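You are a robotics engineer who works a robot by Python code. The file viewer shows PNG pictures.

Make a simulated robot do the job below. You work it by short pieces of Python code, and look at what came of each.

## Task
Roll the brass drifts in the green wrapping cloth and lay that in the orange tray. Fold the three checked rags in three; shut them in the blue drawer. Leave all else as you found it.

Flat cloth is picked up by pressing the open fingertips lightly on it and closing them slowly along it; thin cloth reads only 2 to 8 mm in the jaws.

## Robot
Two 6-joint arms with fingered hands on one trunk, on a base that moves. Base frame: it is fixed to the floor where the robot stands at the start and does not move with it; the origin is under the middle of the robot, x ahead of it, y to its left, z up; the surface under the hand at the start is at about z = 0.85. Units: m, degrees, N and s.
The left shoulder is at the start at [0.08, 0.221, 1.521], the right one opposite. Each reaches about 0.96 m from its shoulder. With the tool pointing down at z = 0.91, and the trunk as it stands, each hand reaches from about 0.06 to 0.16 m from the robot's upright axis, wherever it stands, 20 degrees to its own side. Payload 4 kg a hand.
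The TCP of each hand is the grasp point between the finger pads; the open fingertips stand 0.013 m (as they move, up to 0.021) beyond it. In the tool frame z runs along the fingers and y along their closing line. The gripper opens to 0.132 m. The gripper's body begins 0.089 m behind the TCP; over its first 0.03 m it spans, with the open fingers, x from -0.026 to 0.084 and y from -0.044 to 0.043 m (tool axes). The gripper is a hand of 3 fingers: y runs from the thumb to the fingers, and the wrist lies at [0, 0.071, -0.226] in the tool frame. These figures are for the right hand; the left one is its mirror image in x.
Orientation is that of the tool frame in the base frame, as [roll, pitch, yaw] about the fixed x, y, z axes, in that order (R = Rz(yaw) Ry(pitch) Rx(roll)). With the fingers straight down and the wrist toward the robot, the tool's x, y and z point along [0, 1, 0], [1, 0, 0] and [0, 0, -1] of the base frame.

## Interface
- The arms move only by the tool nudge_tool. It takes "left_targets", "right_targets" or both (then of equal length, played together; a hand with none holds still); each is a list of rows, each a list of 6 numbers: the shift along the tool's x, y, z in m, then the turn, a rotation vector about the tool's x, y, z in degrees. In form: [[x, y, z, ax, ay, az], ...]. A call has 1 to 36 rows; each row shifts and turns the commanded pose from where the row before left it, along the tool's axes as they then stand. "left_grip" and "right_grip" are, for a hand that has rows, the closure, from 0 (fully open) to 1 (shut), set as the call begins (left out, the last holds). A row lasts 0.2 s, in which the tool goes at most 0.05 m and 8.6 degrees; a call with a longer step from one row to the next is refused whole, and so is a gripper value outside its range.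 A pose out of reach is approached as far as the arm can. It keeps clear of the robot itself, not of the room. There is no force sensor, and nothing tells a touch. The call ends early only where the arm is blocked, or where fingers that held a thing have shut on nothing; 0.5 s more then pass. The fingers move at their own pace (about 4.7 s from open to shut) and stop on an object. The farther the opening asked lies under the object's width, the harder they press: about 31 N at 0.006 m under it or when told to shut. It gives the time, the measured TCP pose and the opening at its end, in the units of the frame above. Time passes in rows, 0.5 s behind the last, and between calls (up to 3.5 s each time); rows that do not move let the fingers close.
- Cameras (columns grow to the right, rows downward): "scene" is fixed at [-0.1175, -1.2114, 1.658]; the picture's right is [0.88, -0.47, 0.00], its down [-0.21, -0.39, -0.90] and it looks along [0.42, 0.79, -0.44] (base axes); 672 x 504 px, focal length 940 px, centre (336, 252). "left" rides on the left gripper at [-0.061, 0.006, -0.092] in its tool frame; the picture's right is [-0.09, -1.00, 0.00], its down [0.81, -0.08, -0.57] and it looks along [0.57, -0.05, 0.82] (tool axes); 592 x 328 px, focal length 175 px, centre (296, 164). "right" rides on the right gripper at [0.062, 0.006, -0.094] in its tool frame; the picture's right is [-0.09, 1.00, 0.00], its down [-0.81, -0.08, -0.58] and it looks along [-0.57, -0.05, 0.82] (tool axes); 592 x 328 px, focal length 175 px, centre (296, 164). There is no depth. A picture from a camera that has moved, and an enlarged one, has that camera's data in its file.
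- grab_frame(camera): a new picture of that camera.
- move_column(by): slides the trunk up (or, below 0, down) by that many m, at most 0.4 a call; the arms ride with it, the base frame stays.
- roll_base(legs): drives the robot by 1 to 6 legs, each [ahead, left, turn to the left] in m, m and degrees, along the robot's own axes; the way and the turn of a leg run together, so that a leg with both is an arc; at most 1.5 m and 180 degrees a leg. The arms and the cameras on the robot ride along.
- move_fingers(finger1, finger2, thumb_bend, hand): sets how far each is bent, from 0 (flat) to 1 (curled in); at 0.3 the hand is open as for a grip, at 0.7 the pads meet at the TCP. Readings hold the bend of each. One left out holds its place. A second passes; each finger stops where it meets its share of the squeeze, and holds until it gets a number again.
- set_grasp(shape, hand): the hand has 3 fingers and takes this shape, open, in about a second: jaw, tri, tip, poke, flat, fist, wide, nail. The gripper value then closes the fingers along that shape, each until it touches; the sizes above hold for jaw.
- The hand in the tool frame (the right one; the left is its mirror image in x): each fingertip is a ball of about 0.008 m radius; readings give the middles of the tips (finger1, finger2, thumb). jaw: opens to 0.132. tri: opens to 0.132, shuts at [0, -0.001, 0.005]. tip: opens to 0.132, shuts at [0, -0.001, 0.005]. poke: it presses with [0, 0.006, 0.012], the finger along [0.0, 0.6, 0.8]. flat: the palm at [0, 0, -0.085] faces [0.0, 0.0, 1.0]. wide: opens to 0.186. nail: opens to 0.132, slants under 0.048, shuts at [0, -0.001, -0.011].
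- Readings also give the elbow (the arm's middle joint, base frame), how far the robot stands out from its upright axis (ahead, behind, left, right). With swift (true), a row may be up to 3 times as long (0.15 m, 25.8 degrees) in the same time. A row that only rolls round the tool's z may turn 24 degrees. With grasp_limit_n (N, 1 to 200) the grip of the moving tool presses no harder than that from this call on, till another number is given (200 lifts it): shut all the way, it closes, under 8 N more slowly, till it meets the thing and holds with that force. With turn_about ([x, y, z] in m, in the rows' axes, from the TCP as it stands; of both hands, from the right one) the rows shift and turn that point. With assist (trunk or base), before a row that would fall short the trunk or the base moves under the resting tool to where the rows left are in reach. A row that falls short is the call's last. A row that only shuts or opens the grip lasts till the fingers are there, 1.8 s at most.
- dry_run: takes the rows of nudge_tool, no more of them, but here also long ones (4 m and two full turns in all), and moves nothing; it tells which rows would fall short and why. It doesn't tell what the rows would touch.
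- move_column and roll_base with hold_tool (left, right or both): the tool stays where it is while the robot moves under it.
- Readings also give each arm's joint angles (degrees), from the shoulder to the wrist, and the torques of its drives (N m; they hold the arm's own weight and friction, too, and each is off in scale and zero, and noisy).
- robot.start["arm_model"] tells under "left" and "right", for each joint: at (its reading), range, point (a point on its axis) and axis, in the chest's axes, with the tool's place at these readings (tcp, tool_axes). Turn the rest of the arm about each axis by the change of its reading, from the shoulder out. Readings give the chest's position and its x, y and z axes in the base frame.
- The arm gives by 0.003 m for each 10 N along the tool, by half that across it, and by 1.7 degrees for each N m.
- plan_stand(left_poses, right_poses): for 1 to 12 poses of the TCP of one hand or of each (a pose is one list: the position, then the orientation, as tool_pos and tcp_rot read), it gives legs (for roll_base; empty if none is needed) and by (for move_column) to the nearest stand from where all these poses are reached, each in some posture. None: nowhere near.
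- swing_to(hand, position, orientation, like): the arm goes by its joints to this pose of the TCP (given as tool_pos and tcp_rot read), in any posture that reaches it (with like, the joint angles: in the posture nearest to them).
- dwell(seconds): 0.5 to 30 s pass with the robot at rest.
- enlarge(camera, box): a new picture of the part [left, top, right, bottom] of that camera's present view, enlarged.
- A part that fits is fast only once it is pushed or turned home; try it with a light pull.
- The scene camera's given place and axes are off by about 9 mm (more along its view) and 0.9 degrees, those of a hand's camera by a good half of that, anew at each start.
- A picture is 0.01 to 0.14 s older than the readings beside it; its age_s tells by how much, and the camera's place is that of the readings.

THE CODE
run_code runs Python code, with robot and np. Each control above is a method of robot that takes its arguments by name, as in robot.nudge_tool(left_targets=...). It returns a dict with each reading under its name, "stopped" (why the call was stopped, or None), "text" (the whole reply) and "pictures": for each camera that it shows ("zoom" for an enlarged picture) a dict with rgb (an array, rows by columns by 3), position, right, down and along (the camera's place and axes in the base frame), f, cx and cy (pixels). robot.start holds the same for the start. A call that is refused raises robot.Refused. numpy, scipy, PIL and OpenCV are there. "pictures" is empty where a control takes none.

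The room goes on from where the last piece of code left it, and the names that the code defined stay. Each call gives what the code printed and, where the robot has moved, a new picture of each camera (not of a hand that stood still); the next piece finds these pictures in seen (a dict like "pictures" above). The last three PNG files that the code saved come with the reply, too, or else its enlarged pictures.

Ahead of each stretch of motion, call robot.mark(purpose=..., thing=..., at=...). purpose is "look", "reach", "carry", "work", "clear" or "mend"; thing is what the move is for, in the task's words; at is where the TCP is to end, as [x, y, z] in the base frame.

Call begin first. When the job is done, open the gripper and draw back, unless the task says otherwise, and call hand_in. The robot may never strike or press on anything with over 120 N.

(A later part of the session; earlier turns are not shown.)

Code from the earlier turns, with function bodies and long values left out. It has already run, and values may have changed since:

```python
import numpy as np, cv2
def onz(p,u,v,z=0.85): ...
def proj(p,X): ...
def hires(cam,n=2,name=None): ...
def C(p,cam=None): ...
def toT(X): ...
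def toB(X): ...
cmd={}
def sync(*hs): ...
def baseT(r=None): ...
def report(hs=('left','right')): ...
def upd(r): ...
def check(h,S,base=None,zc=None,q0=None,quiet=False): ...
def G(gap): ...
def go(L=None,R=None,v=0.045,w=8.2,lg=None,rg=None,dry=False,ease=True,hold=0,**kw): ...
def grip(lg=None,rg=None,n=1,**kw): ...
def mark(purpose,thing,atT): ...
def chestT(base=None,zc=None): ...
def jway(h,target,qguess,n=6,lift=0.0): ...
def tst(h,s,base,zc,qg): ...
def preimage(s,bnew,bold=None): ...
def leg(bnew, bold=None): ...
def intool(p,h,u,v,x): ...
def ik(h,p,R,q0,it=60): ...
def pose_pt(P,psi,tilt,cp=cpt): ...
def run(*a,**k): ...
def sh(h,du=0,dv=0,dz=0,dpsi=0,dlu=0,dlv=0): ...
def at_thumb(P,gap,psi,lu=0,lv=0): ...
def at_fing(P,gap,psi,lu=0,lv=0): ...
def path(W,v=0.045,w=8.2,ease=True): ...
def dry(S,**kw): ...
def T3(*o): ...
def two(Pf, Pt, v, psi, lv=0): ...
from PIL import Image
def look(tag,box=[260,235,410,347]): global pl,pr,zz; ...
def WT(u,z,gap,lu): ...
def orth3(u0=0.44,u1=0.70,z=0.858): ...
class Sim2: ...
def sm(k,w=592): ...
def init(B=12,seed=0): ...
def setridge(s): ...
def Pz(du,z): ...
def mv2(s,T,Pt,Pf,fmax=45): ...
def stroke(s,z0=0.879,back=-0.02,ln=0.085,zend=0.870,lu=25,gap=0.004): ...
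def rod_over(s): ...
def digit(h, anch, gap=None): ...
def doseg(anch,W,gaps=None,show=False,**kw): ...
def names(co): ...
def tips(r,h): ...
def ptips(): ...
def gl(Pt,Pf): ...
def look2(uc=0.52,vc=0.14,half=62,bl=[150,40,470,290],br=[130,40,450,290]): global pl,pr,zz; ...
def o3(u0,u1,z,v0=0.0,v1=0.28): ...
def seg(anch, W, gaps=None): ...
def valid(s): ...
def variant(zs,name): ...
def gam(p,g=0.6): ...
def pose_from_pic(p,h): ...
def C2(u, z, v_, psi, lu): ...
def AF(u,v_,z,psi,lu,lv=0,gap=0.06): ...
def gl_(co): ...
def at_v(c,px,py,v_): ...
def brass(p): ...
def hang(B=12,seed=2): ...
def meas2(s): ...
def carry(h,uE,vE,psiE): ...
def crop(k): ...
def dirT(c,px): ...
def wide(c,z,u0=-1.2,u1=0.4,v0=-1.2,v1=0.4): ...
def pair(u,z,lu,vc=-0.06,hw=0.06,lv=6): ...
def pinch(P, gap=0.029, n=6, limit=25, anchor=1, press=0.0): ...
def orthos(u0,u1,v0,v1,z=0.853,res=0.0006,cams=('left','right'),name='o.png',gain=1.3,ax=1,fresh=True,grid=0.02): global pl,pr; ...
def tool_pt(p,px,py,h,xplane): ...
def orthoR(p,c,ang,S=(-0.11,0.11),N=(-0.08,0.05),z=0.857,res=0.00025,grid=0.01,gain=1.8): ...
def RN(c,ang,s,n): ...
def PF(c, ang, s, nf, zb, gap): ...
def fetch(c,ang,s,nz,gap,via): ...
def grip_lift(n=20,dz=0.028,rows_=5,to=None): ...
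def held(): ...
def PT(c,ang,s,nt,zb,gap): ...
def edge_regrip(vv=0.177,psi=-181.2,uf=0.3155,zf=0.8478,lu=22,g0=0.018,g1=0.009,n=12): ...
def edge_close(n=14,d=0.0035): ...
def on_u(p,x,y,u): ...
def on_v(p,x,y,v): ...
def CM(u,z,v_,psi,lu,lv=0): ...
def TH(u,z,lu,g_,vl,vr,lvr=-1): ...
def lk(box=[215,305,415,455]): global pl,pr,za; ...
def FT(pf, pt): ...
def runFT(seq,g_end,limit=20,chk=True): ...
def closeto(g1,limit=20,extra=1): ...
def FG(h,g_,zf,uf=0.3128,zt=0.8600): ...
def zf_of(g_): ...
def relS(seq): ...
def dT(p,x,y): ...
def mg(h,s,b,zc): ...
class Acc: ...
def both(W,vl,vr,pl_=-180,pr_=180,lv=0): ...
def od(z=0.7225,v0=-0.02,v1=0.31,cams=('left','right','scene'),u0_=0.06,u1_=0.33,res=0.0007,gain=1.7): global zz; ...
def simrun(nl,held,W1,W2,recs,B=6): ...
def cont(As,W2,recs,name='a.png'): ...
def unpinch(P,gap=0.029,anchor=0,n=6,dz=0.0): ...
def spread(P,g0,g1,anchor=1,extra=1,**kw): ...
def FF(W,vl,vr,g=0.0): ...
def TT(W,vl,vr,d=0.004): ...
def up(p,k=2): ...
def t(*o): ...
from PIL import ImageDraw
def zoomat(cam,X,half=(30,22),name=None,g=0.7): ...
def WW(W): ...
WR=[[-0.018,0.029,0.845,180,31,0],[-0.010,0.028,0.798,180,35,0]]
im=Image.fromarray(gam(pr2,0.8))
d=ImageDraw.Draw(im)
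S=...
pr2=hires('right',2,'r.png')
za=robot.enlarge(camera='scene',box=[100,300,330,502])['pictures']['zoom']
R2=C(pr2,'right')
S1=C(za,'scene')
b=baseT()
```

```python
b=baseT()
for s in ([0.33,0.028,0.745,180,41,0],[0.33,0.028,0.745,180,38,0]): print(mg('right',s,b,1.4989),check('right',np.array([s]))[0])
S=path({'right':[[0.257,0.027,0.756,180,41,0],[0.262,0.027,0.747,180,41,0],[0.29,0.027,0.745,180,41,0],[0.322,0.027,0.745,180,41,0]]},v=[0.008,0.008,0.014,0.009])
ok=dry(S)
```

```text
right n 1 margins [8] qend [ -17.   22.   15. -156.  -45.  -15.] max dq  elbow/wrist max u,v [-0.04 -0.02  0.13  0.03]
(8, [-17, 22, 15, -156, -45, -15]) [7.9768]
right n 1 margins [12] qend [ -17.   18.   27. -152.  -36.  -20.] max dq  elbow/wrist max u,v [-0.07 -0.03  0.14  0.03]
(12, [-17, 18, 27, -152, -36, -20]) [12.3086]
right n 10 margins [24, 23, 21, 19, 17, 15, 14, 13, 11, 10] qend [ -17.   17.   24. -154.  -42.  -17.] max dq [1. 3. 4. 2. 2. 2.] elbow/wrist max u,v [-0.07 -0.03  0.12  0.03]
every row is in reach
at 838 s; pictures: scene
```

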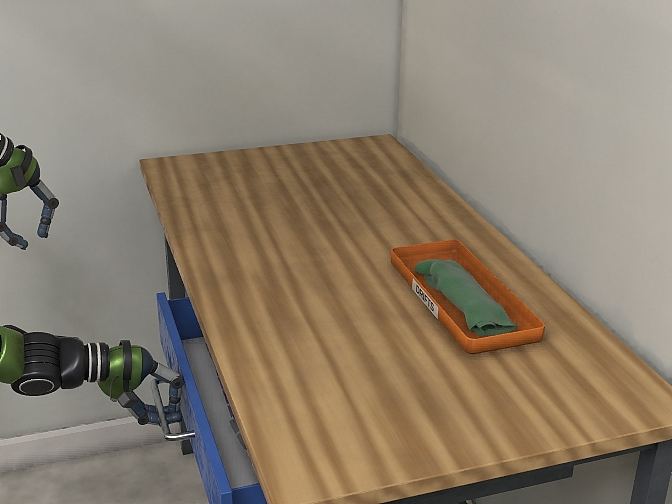

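```python
S=path({'right':[[0.257,0.027,0.756,180,41,0],[0.262,0.027,0.747,180,41,0],[0.29,0.027,0.745,180,40.5,0],[0.322,0.027,0.745,180,40,0]]},v=[0.008,0.008,0.014,0.009])
mark('work','blue drawer',[0.322,0.027,0.745])
run(S);report(['right'])
pr2=hires('right',2,'r.png')
za=robot.enlarge(camera='scene',box=[130,320,330,502])['pictures']['zoom'];Image.fromarray(gam(za,0.8)).save('b.png')
```

```text
STOPPED stopped in row 8 (right hand): the held thing left the tool; the commanded pose is now the measured one time: 840.8
left_tool_pos: [0.1243, 0.2831, 0.9684]
left_tcp_rot: [-172.7, -2.9, -80.7]
left_finger_gap: 0.024
left_shape: jaw
left_bend: [0.64, 0.63, 0.63]
left_fingertips: [[-0.0121, 0.0186, 0.0054], [0.0123, 0.0196, 0.0049], [0.0001, -0.0199, 0.0038]]
left_joint angles: [-25.3, -27.3, 0.0, 129.4, -32.6, -67.0, -130.5]
left_joint torques: [0.5, 0.1, 0.14, 7.99, -0.29, 0.48, -0.03]
left_elbow: [-
Traceback (most recent call last):
  File "code380", line 3, in <module>
    run(S);report(['right'])
    ~~~^^^
  File "code59", line 5, in run
    if r is not None and r['stopped']: raise RuntimeError('stopped: '+r['stopped'])
                                       ^^^^^^^^^^^^^^^^^^^^^^^^^^^^^^^^^^^^^^^^^^^^
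RuntimeError: stopped: stopped in row 8 (right hand): the held thing left the tool; the commanded pose is now the measured one
at 841 s; pictures: scene, right
```

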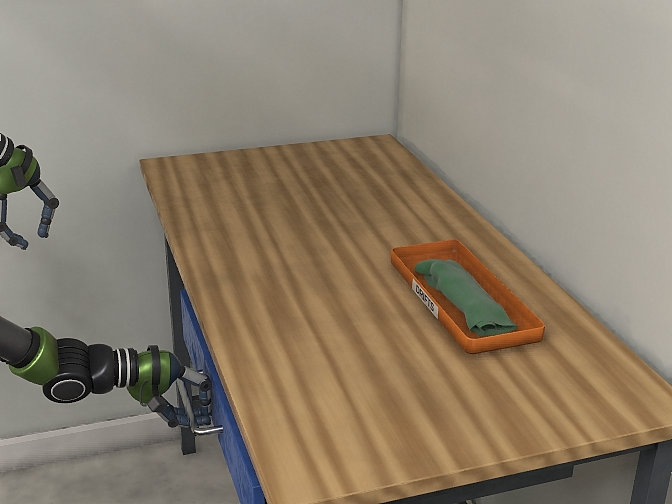

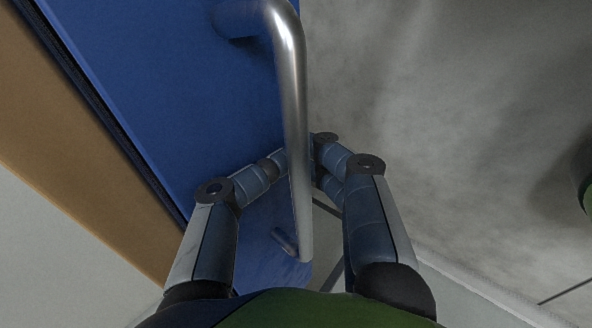

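```python
print(cmd['right']);report(['right']);sync('right');print(cmd['right'])
pr2=hires('right',2,'r.png')
za=robot.enlarge(camera='scene',box=[150,370,290,475])['pictures']['zoom'];Image.fromarray(gam(za,0.7)).resize((1344,1008),Image.LANCZOS).save('b.png')
p0=robot.start['pictures']['scene']
Image.fromarray(np.hstack([p0['rgb'][270:504,140:320],robot.grab_frame(camera='scene')['pictures']['scene']['rgb'][270:504,140:320]])).resize((1440,936),Image.LANCZOS).save('c.png')
```

```text
[  0.3012   0.0268   0.745  180.2382  41.8      0.0643]
t 840.8 stopped: stopped in row 8 (right hand): the held thing left the tool; the commanded pose is now the measured one base [-0.2942  0.1444  0.2   ] chest z 1.4989
right meas [  0.3012   0.0268   0.745  180.2382  41.8      0.0643] err mm [0. 0. 0.] gap 0.0 tipz [0.7374 0.7361 0.7461] q [-18.5, 12.3, 0.0, 31.2, -151.7, -41.6, -19.3] tq [1.55, 20.11, -0.37, 6.76, -0.42, -1.27, 0.04]
[  0.3012   0.0268   0.745  180.2382  41.8      0.0643]
at 841 s; pictures: r.png, b.png, c.png
```

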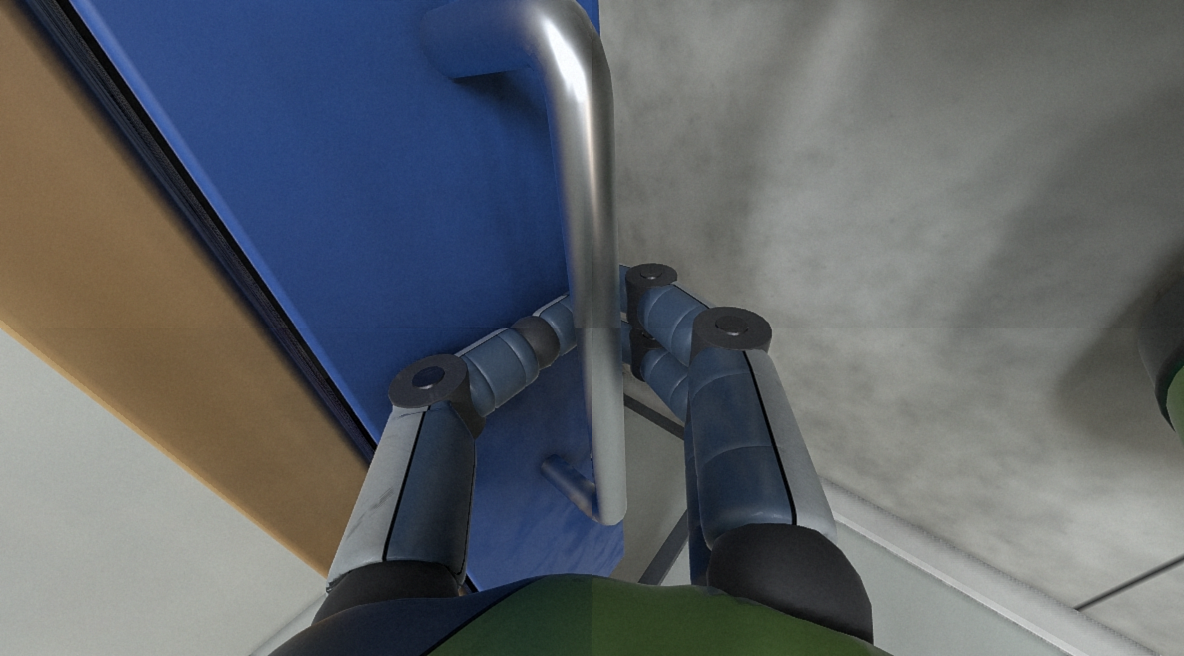

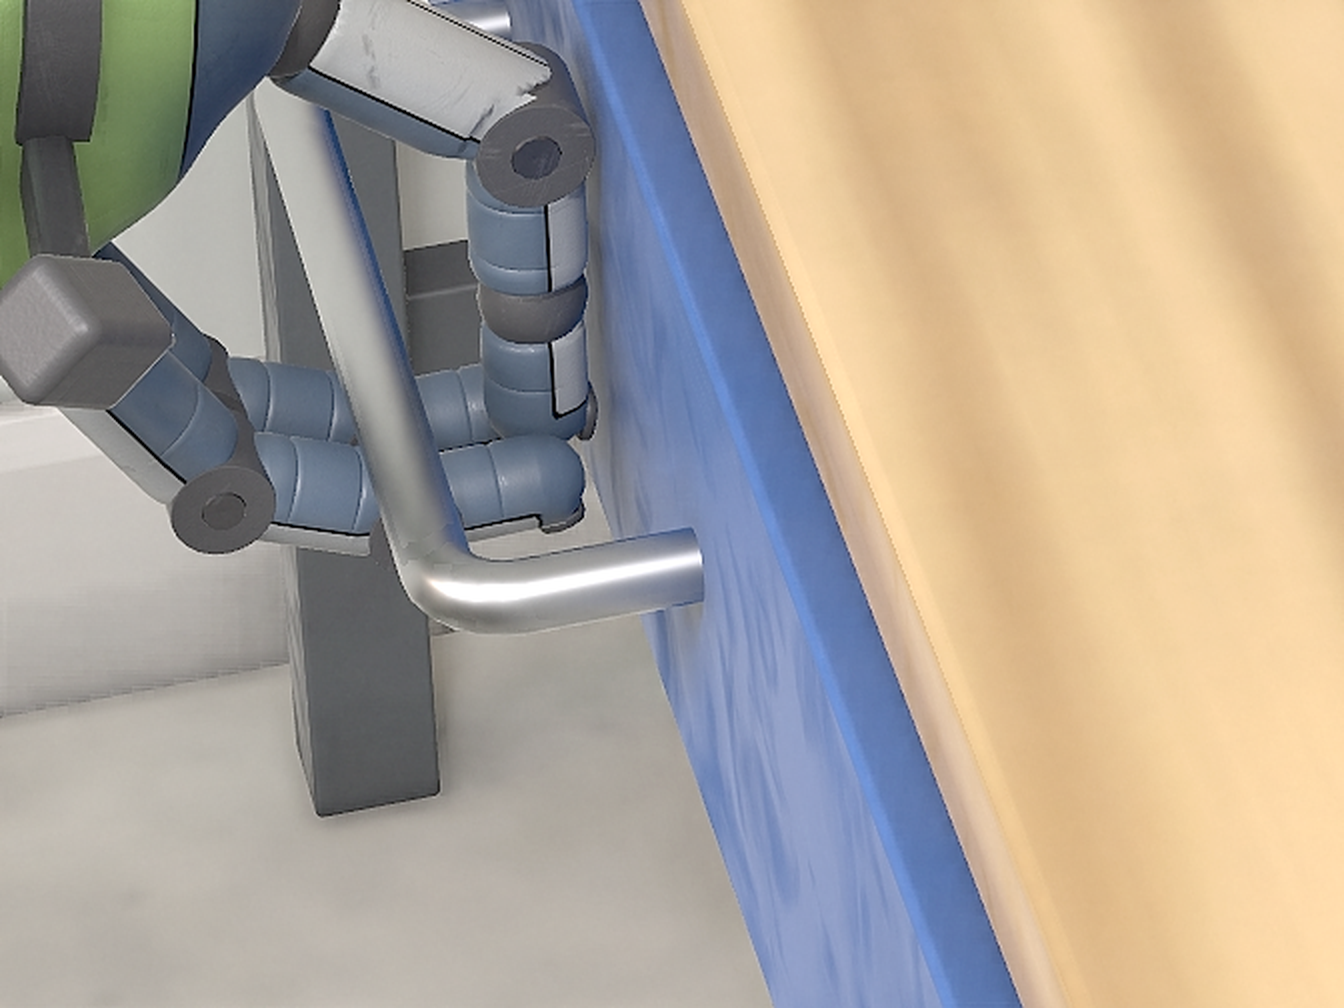

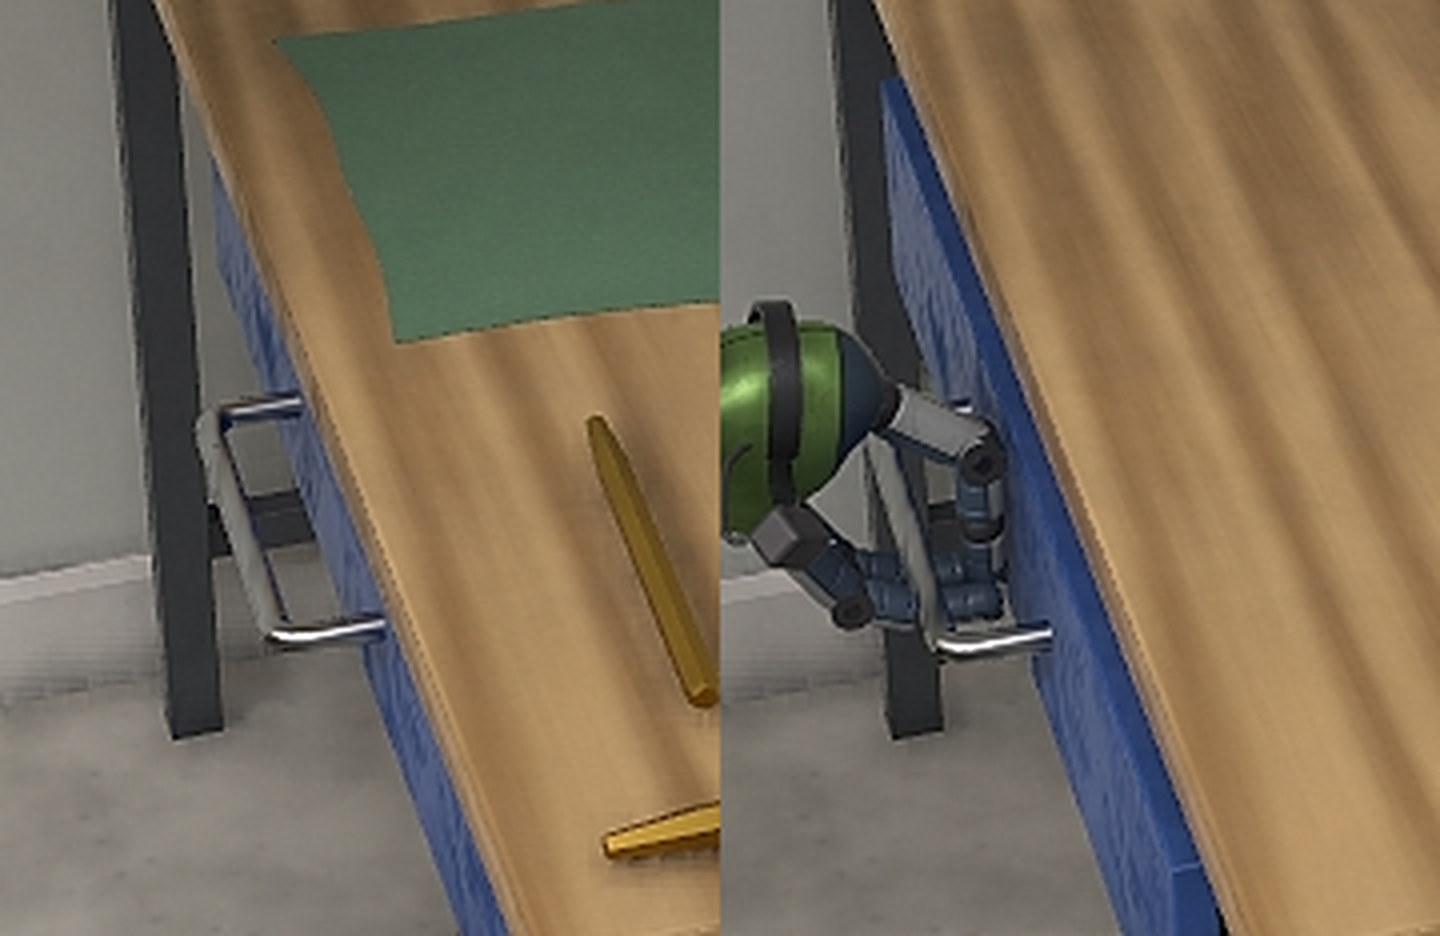

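```python
S=path({'right':[[0.318,0.027,0.745,180,40,0],[0.330,0.027,0.745,180,39,0]]},v=[0.008,0.005])
if dry(S):
    mark('work','blue drawer',[0.33,0.027,0.745])
    run(S);report(['right'])
def cmp():
    p=robot.grab_frame(camera='scene')['pictures']['scene']
    Image.fromarray(np.hstack([p0['rgb'][270:504,140:320],p['rgb'][270:504,140:320]])).resize((1440,936),Image.LANCZOS).save('c.png')
    return p
p1=cmp()
za=robot.enlarge(camera='scene',box=[150,370,290,475])['pictures']['zoom'];Image.fromarray(gam(za,0.7)).resize((1344,1008),Image.LANCZOS).save('b.png')
```

```text
right n 6 margins [13, 13, 12, 12, 11, 11] qend [ -16.   18.   25. -153.  -38.  -18.] max dq [0. 2. 2. 0. 1. 0.] elbow/wrist max u,v [-0.06 -0.03  0.13  0.03]
every row is in reach
t 842.5 stopped: None base [-0.2947  0.1444  0.1   ] chest z 1.4989
right meas [  0.3211   0.0266   0.7457 180.1104  40.4002  -0.2486] err mm [-8.9 -0.4  0.7] gap 0.0 tipz [0.7382 0.7368 0.7457] q [-17.2, 18.8, 0.0, 21.6, -154.1, -42.6, -17.0] tq [3.99, 31.47, -0.84, 9.99, 0.1, -1.5, -0.01]
at 843 s; pictures: scene, right, c.png, b.png
```

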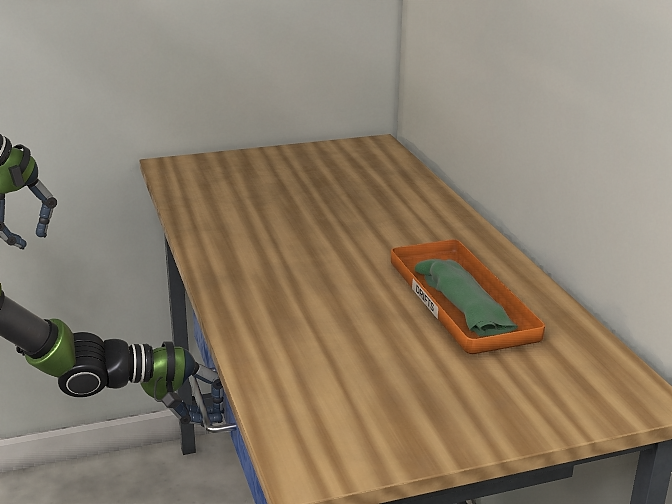

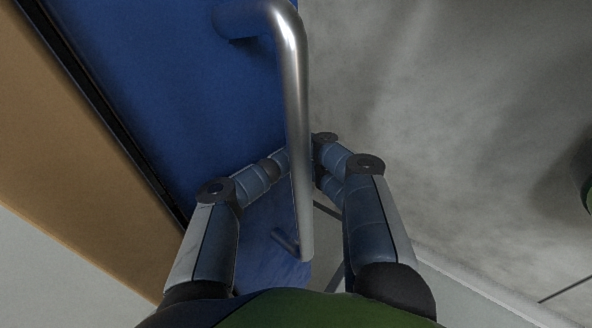

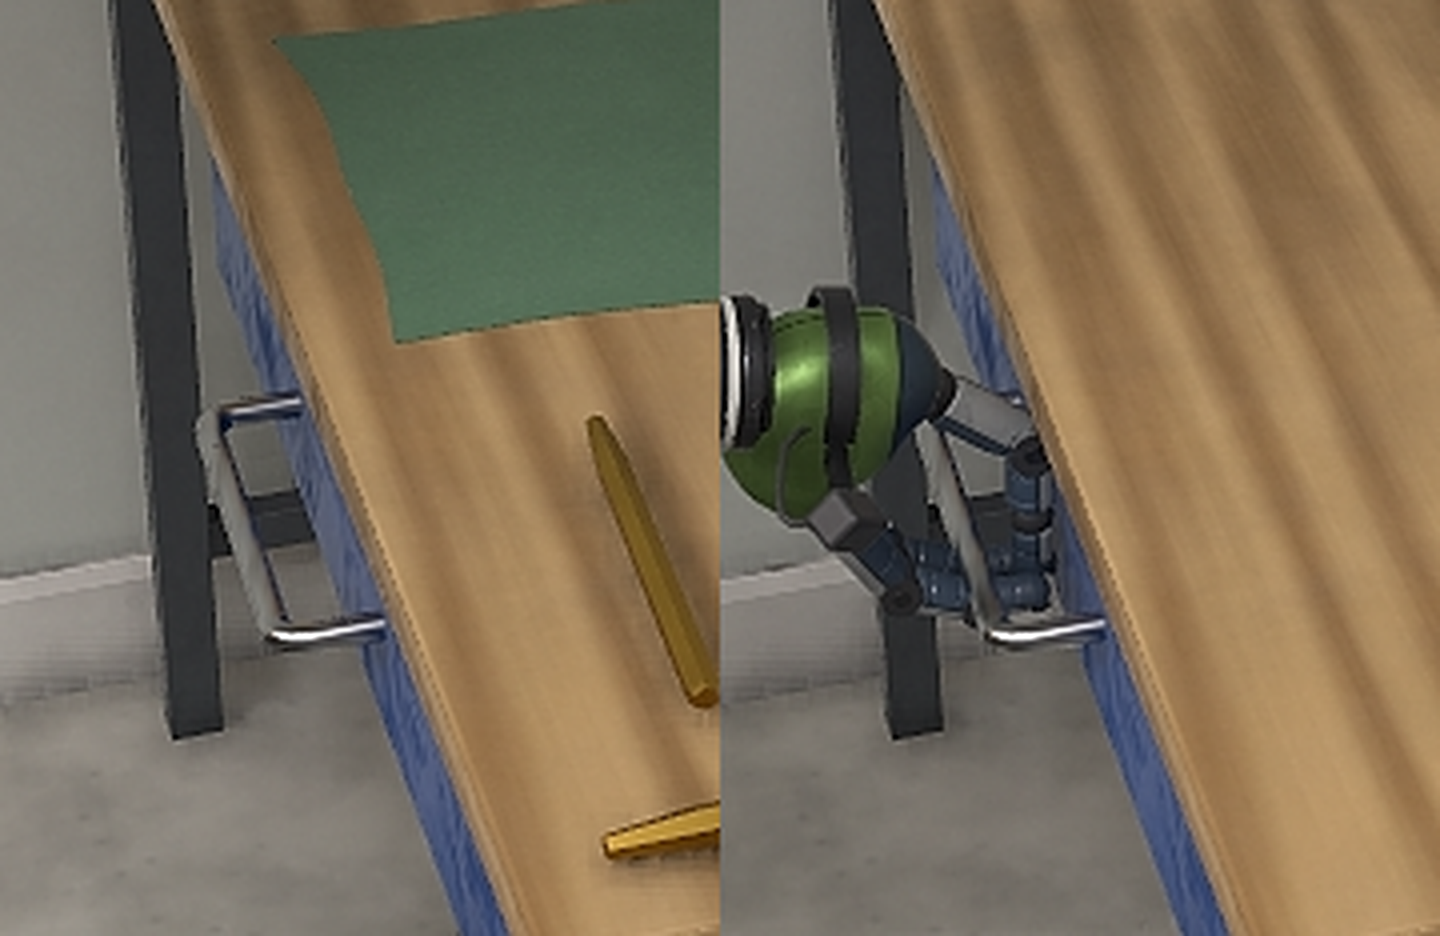

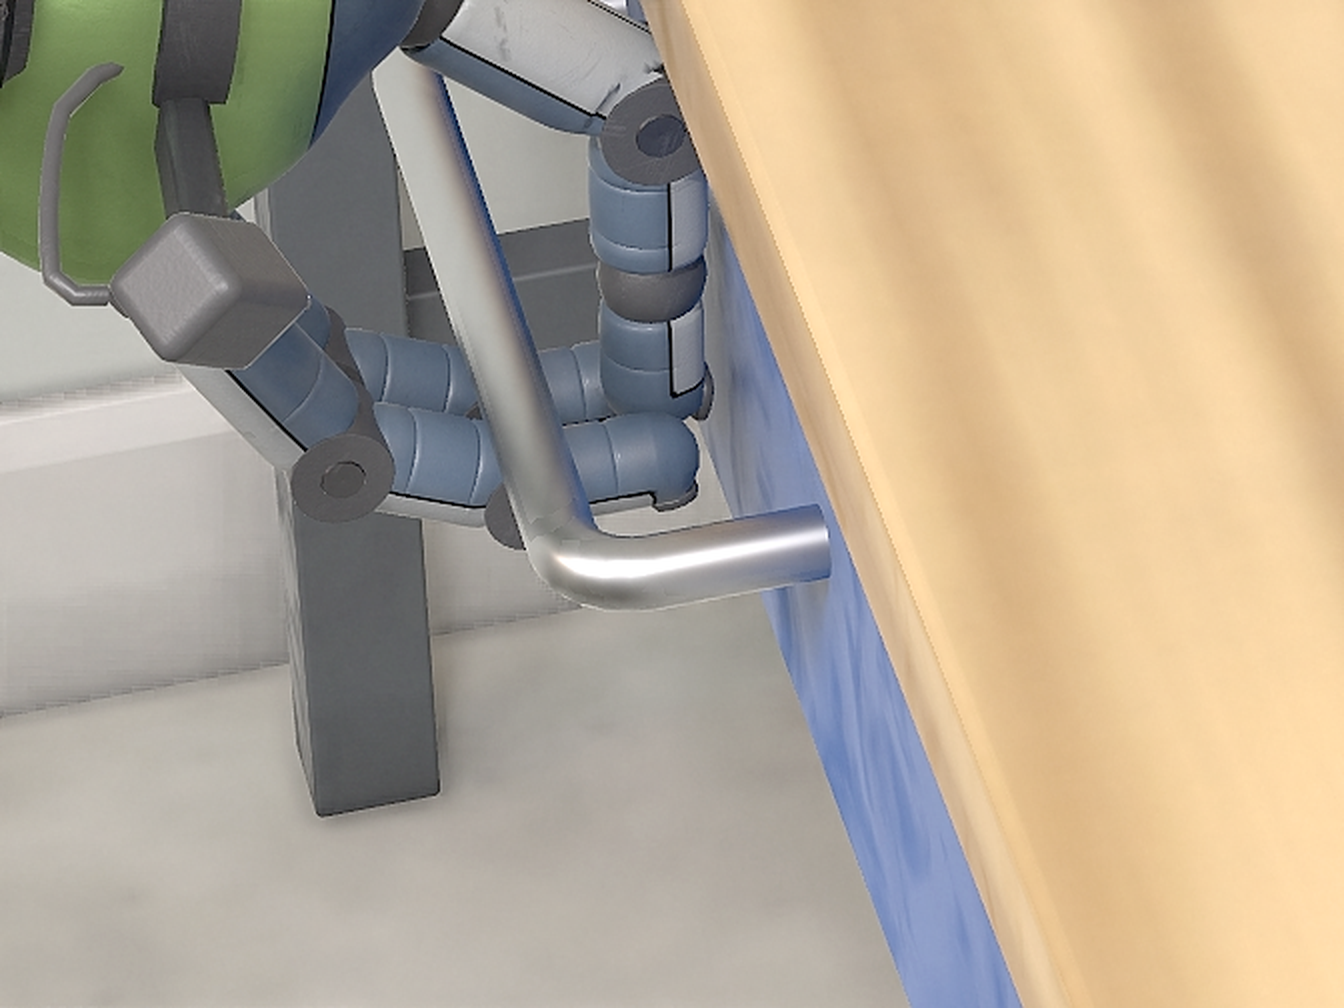

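```python
mark('clear','blue drawer',[0.15,0.0,0.90])
run(path({'right':[[0.3075,0.027,0.7465,180,40,0]]},v=0.009))
S=path({'right':[[0.303,0.027,0.7525,180,40,0],[0.2925,0.027,0.7660,180,40,0],[0.268,0.027,0.795,180,39,0]]},v=[0.002,0.006,0.012])
print(len(S['right']))
run(S,rg=G(0.030));report(['right'])
p1=cmp()
```

```text
11
t 846.6 stopped: None base [-0.2945  0.1445  0.1   ] chest z 1.4989
right meas [  0.27     0.0268   0.7956 179.9647  38.9      0.0841] err mm [ 2.  -0.2  0.6] gap 0.029 tipz [0.7773 0.7771 0.808 ] q [-20.0, -3.0, 0.0, 64.7, -128.3, -25.6, -44.7] tq [0.62, 10.14, -0.28, 6.95, -0.28, -0.6, -0.11]
at 847 s; pictures: scene, right, c.png
```

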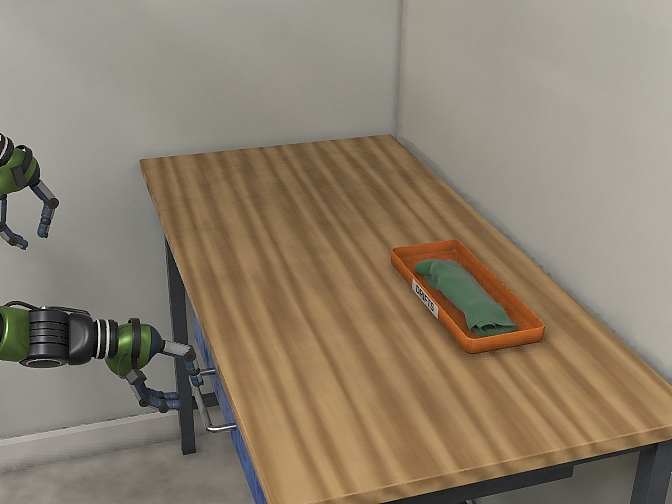

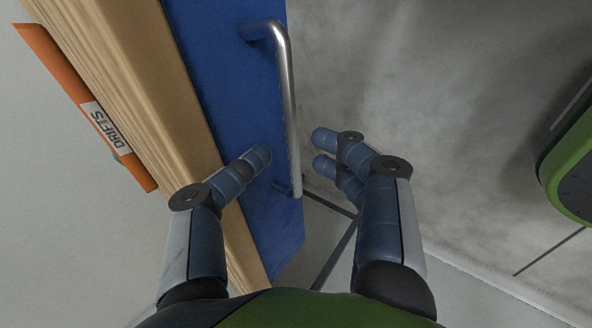

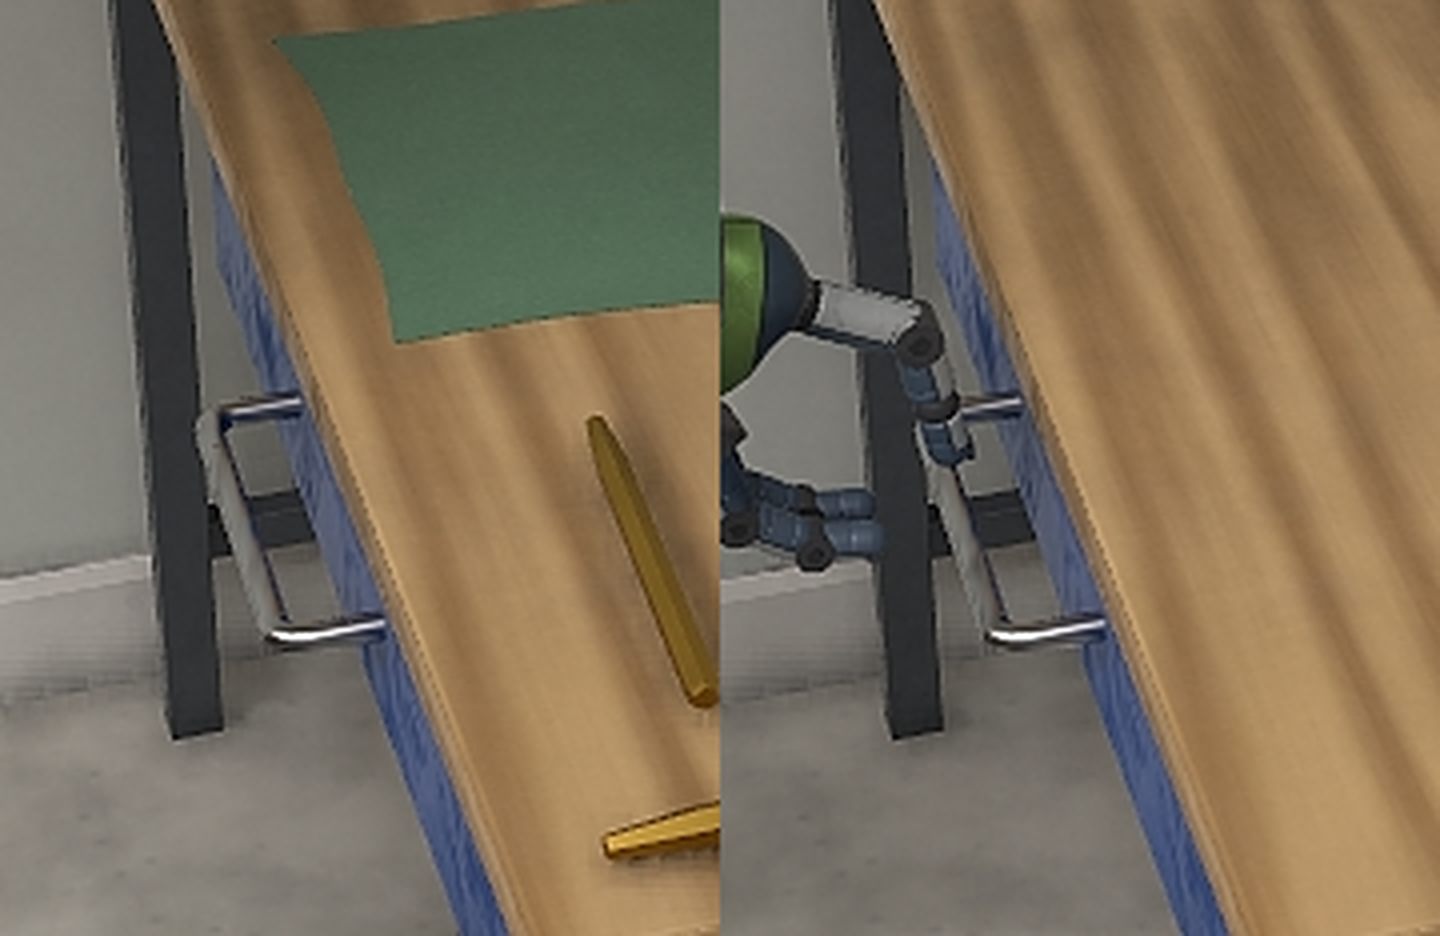

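```python
WR=[[0.22,0.02,0.845,178,33,0],[0.13,-0.01,0.93,170,18,0],[0.09,-0.02,0.965,165,10,0]]
S=path({'right':WR,'left':[cmd['left']]*3},v=[0.018,0.018,0.012])
print(len(S['right']))
if dry(S):
    mark('clear','blue drawer',WR[-1])
    run(S,lg=0.0,rg=0.0);report()
za=robot.enlarge(camera='scene',box=[380,225,560,360])['pictures']['zoom'];Image.fromarray(gam(za,0.8)).resize((1344,1008),Image.LANCZOS).save('b.png')
p=robot.grab_frame(camera='scene')['pictures']['scene']
Image.fromarray(np.hstack([p0['rgb'],p['rgb']])).save('c.png')
```

```text
17
right n 17 margins [41, 52, 56, 53, 51, 49, 47, 43, 39, 35, 32, 28, 26, 24, 22, 20, 19] qend [ -20.  -26.  128.  -28.  -60. -139.] max dq [ 0.  3.  6. 12.  4. 12.] elbow/wrist max u,v [-0.2  -0.07  0.07  0.03]
left n 17 margins [17, 17, 17, 17, 17, 17, 17, 17, 17, 17, 17, 17, 17, 17, 17, 17, 17] qend [ -25.  -27.  130.  -32.  -68. -131.] max dq [0. 0. 0. 0. 0. 0.] elbow/wrist max u,v [-0.33  0.42 -0.03  0.28]
every row is in reach
t 850.4 stopped: None base [-0.2946  0.1444  0.1   ] chest z 1.4989
left meas [   0.0699    0.3007    0.9686 -160.0124    7.9423   -0.2056] err mm [-0.3  0.2  0.1] gap 0.1318 tipz [0.9539 0.9549 0.9743] q [-25.3, -27.3, 0.0, 129.4, -32.6, -67.0, -130.5] tq [0.57, -0.09, 0.16, 8.16, -0.26, 0.59, -0.01]
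right meas [  0.0924  -0.0203   0.9668 165.1827   9.5809   0.2704] err mm [ 2.4 -0.3  1.8] gap 0.131 tipz [0.9494 0.9506 0.9742] q [-20.6, -26.1, 0.0, 127.9, -28.4, -60.8, -138.6] tq [0.83, 3.17, -0.54, 8.44, -0.19, 0.44, 0.1]
at 850 s; pictures: scene, right, left, b.png, c.png
```

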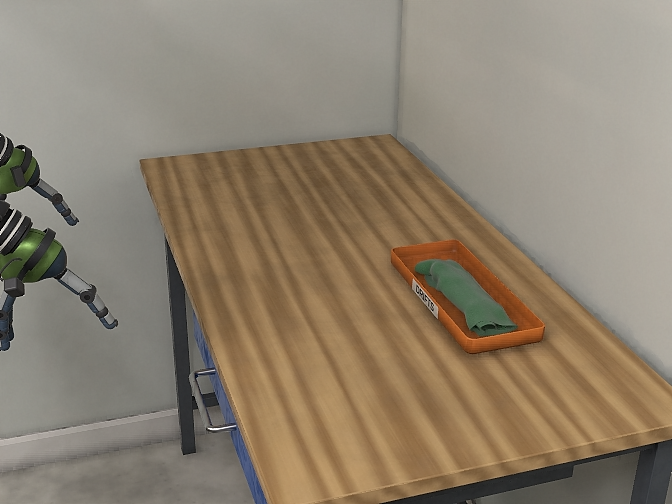

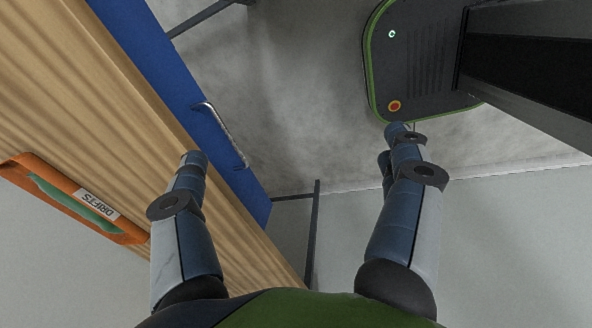

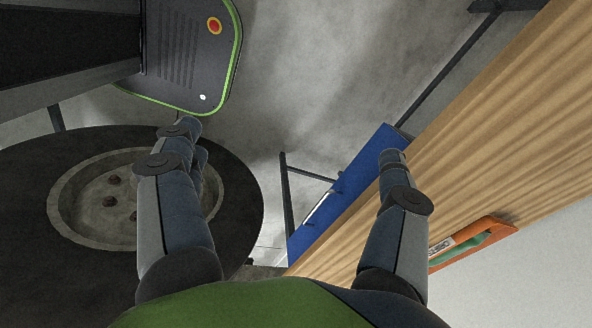

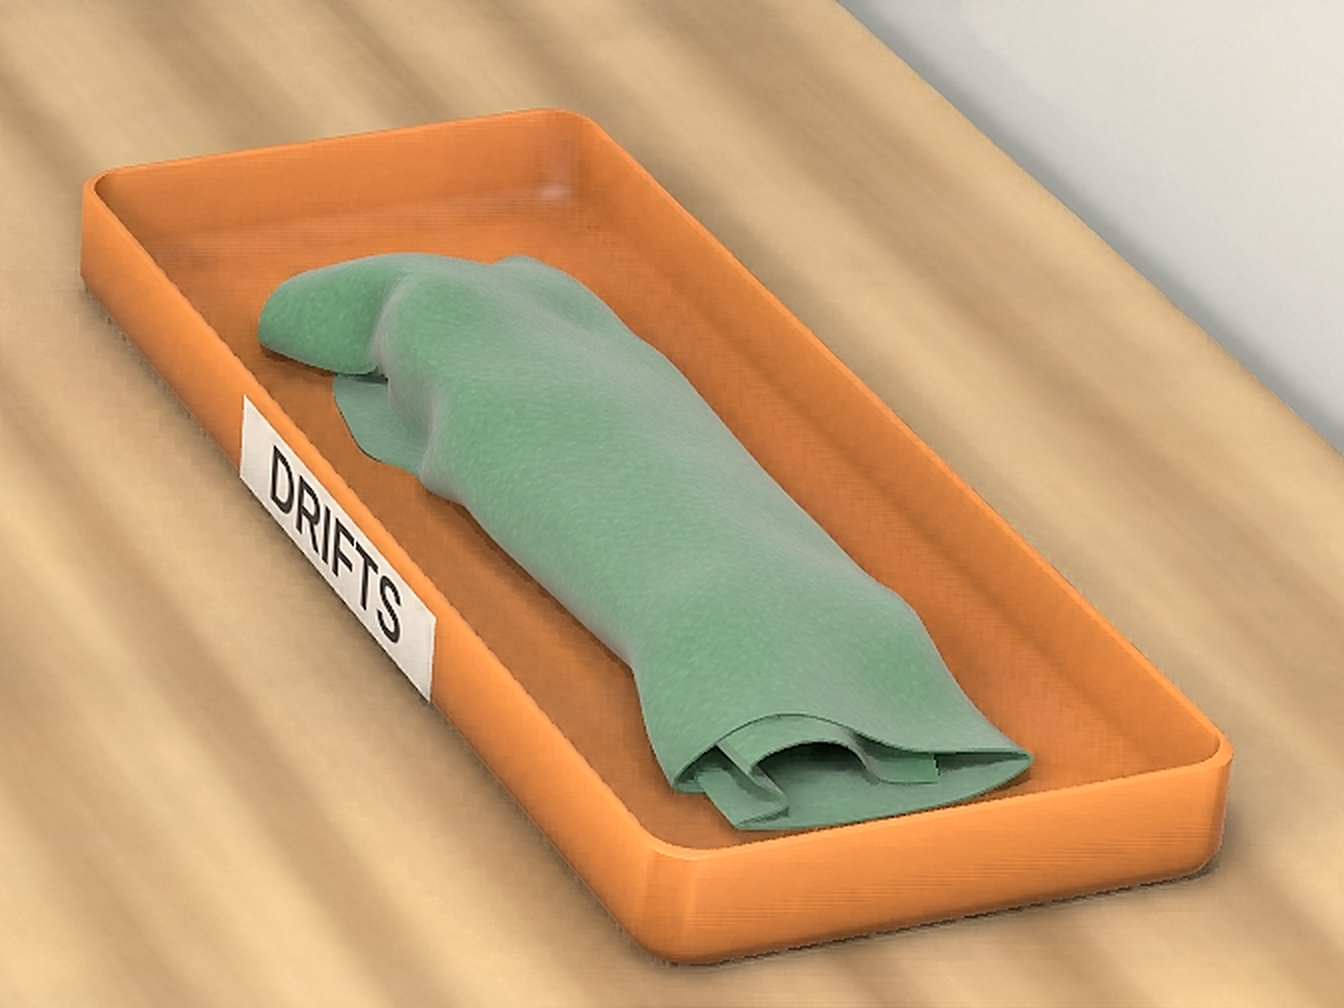

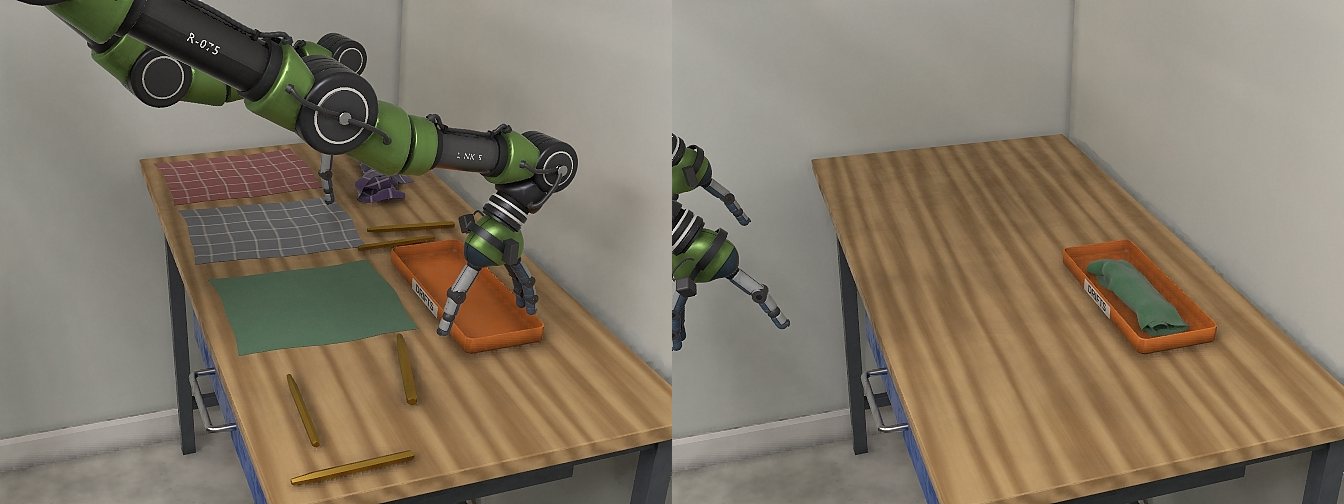

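Request:
hand_in()

```text
Handed in.
```

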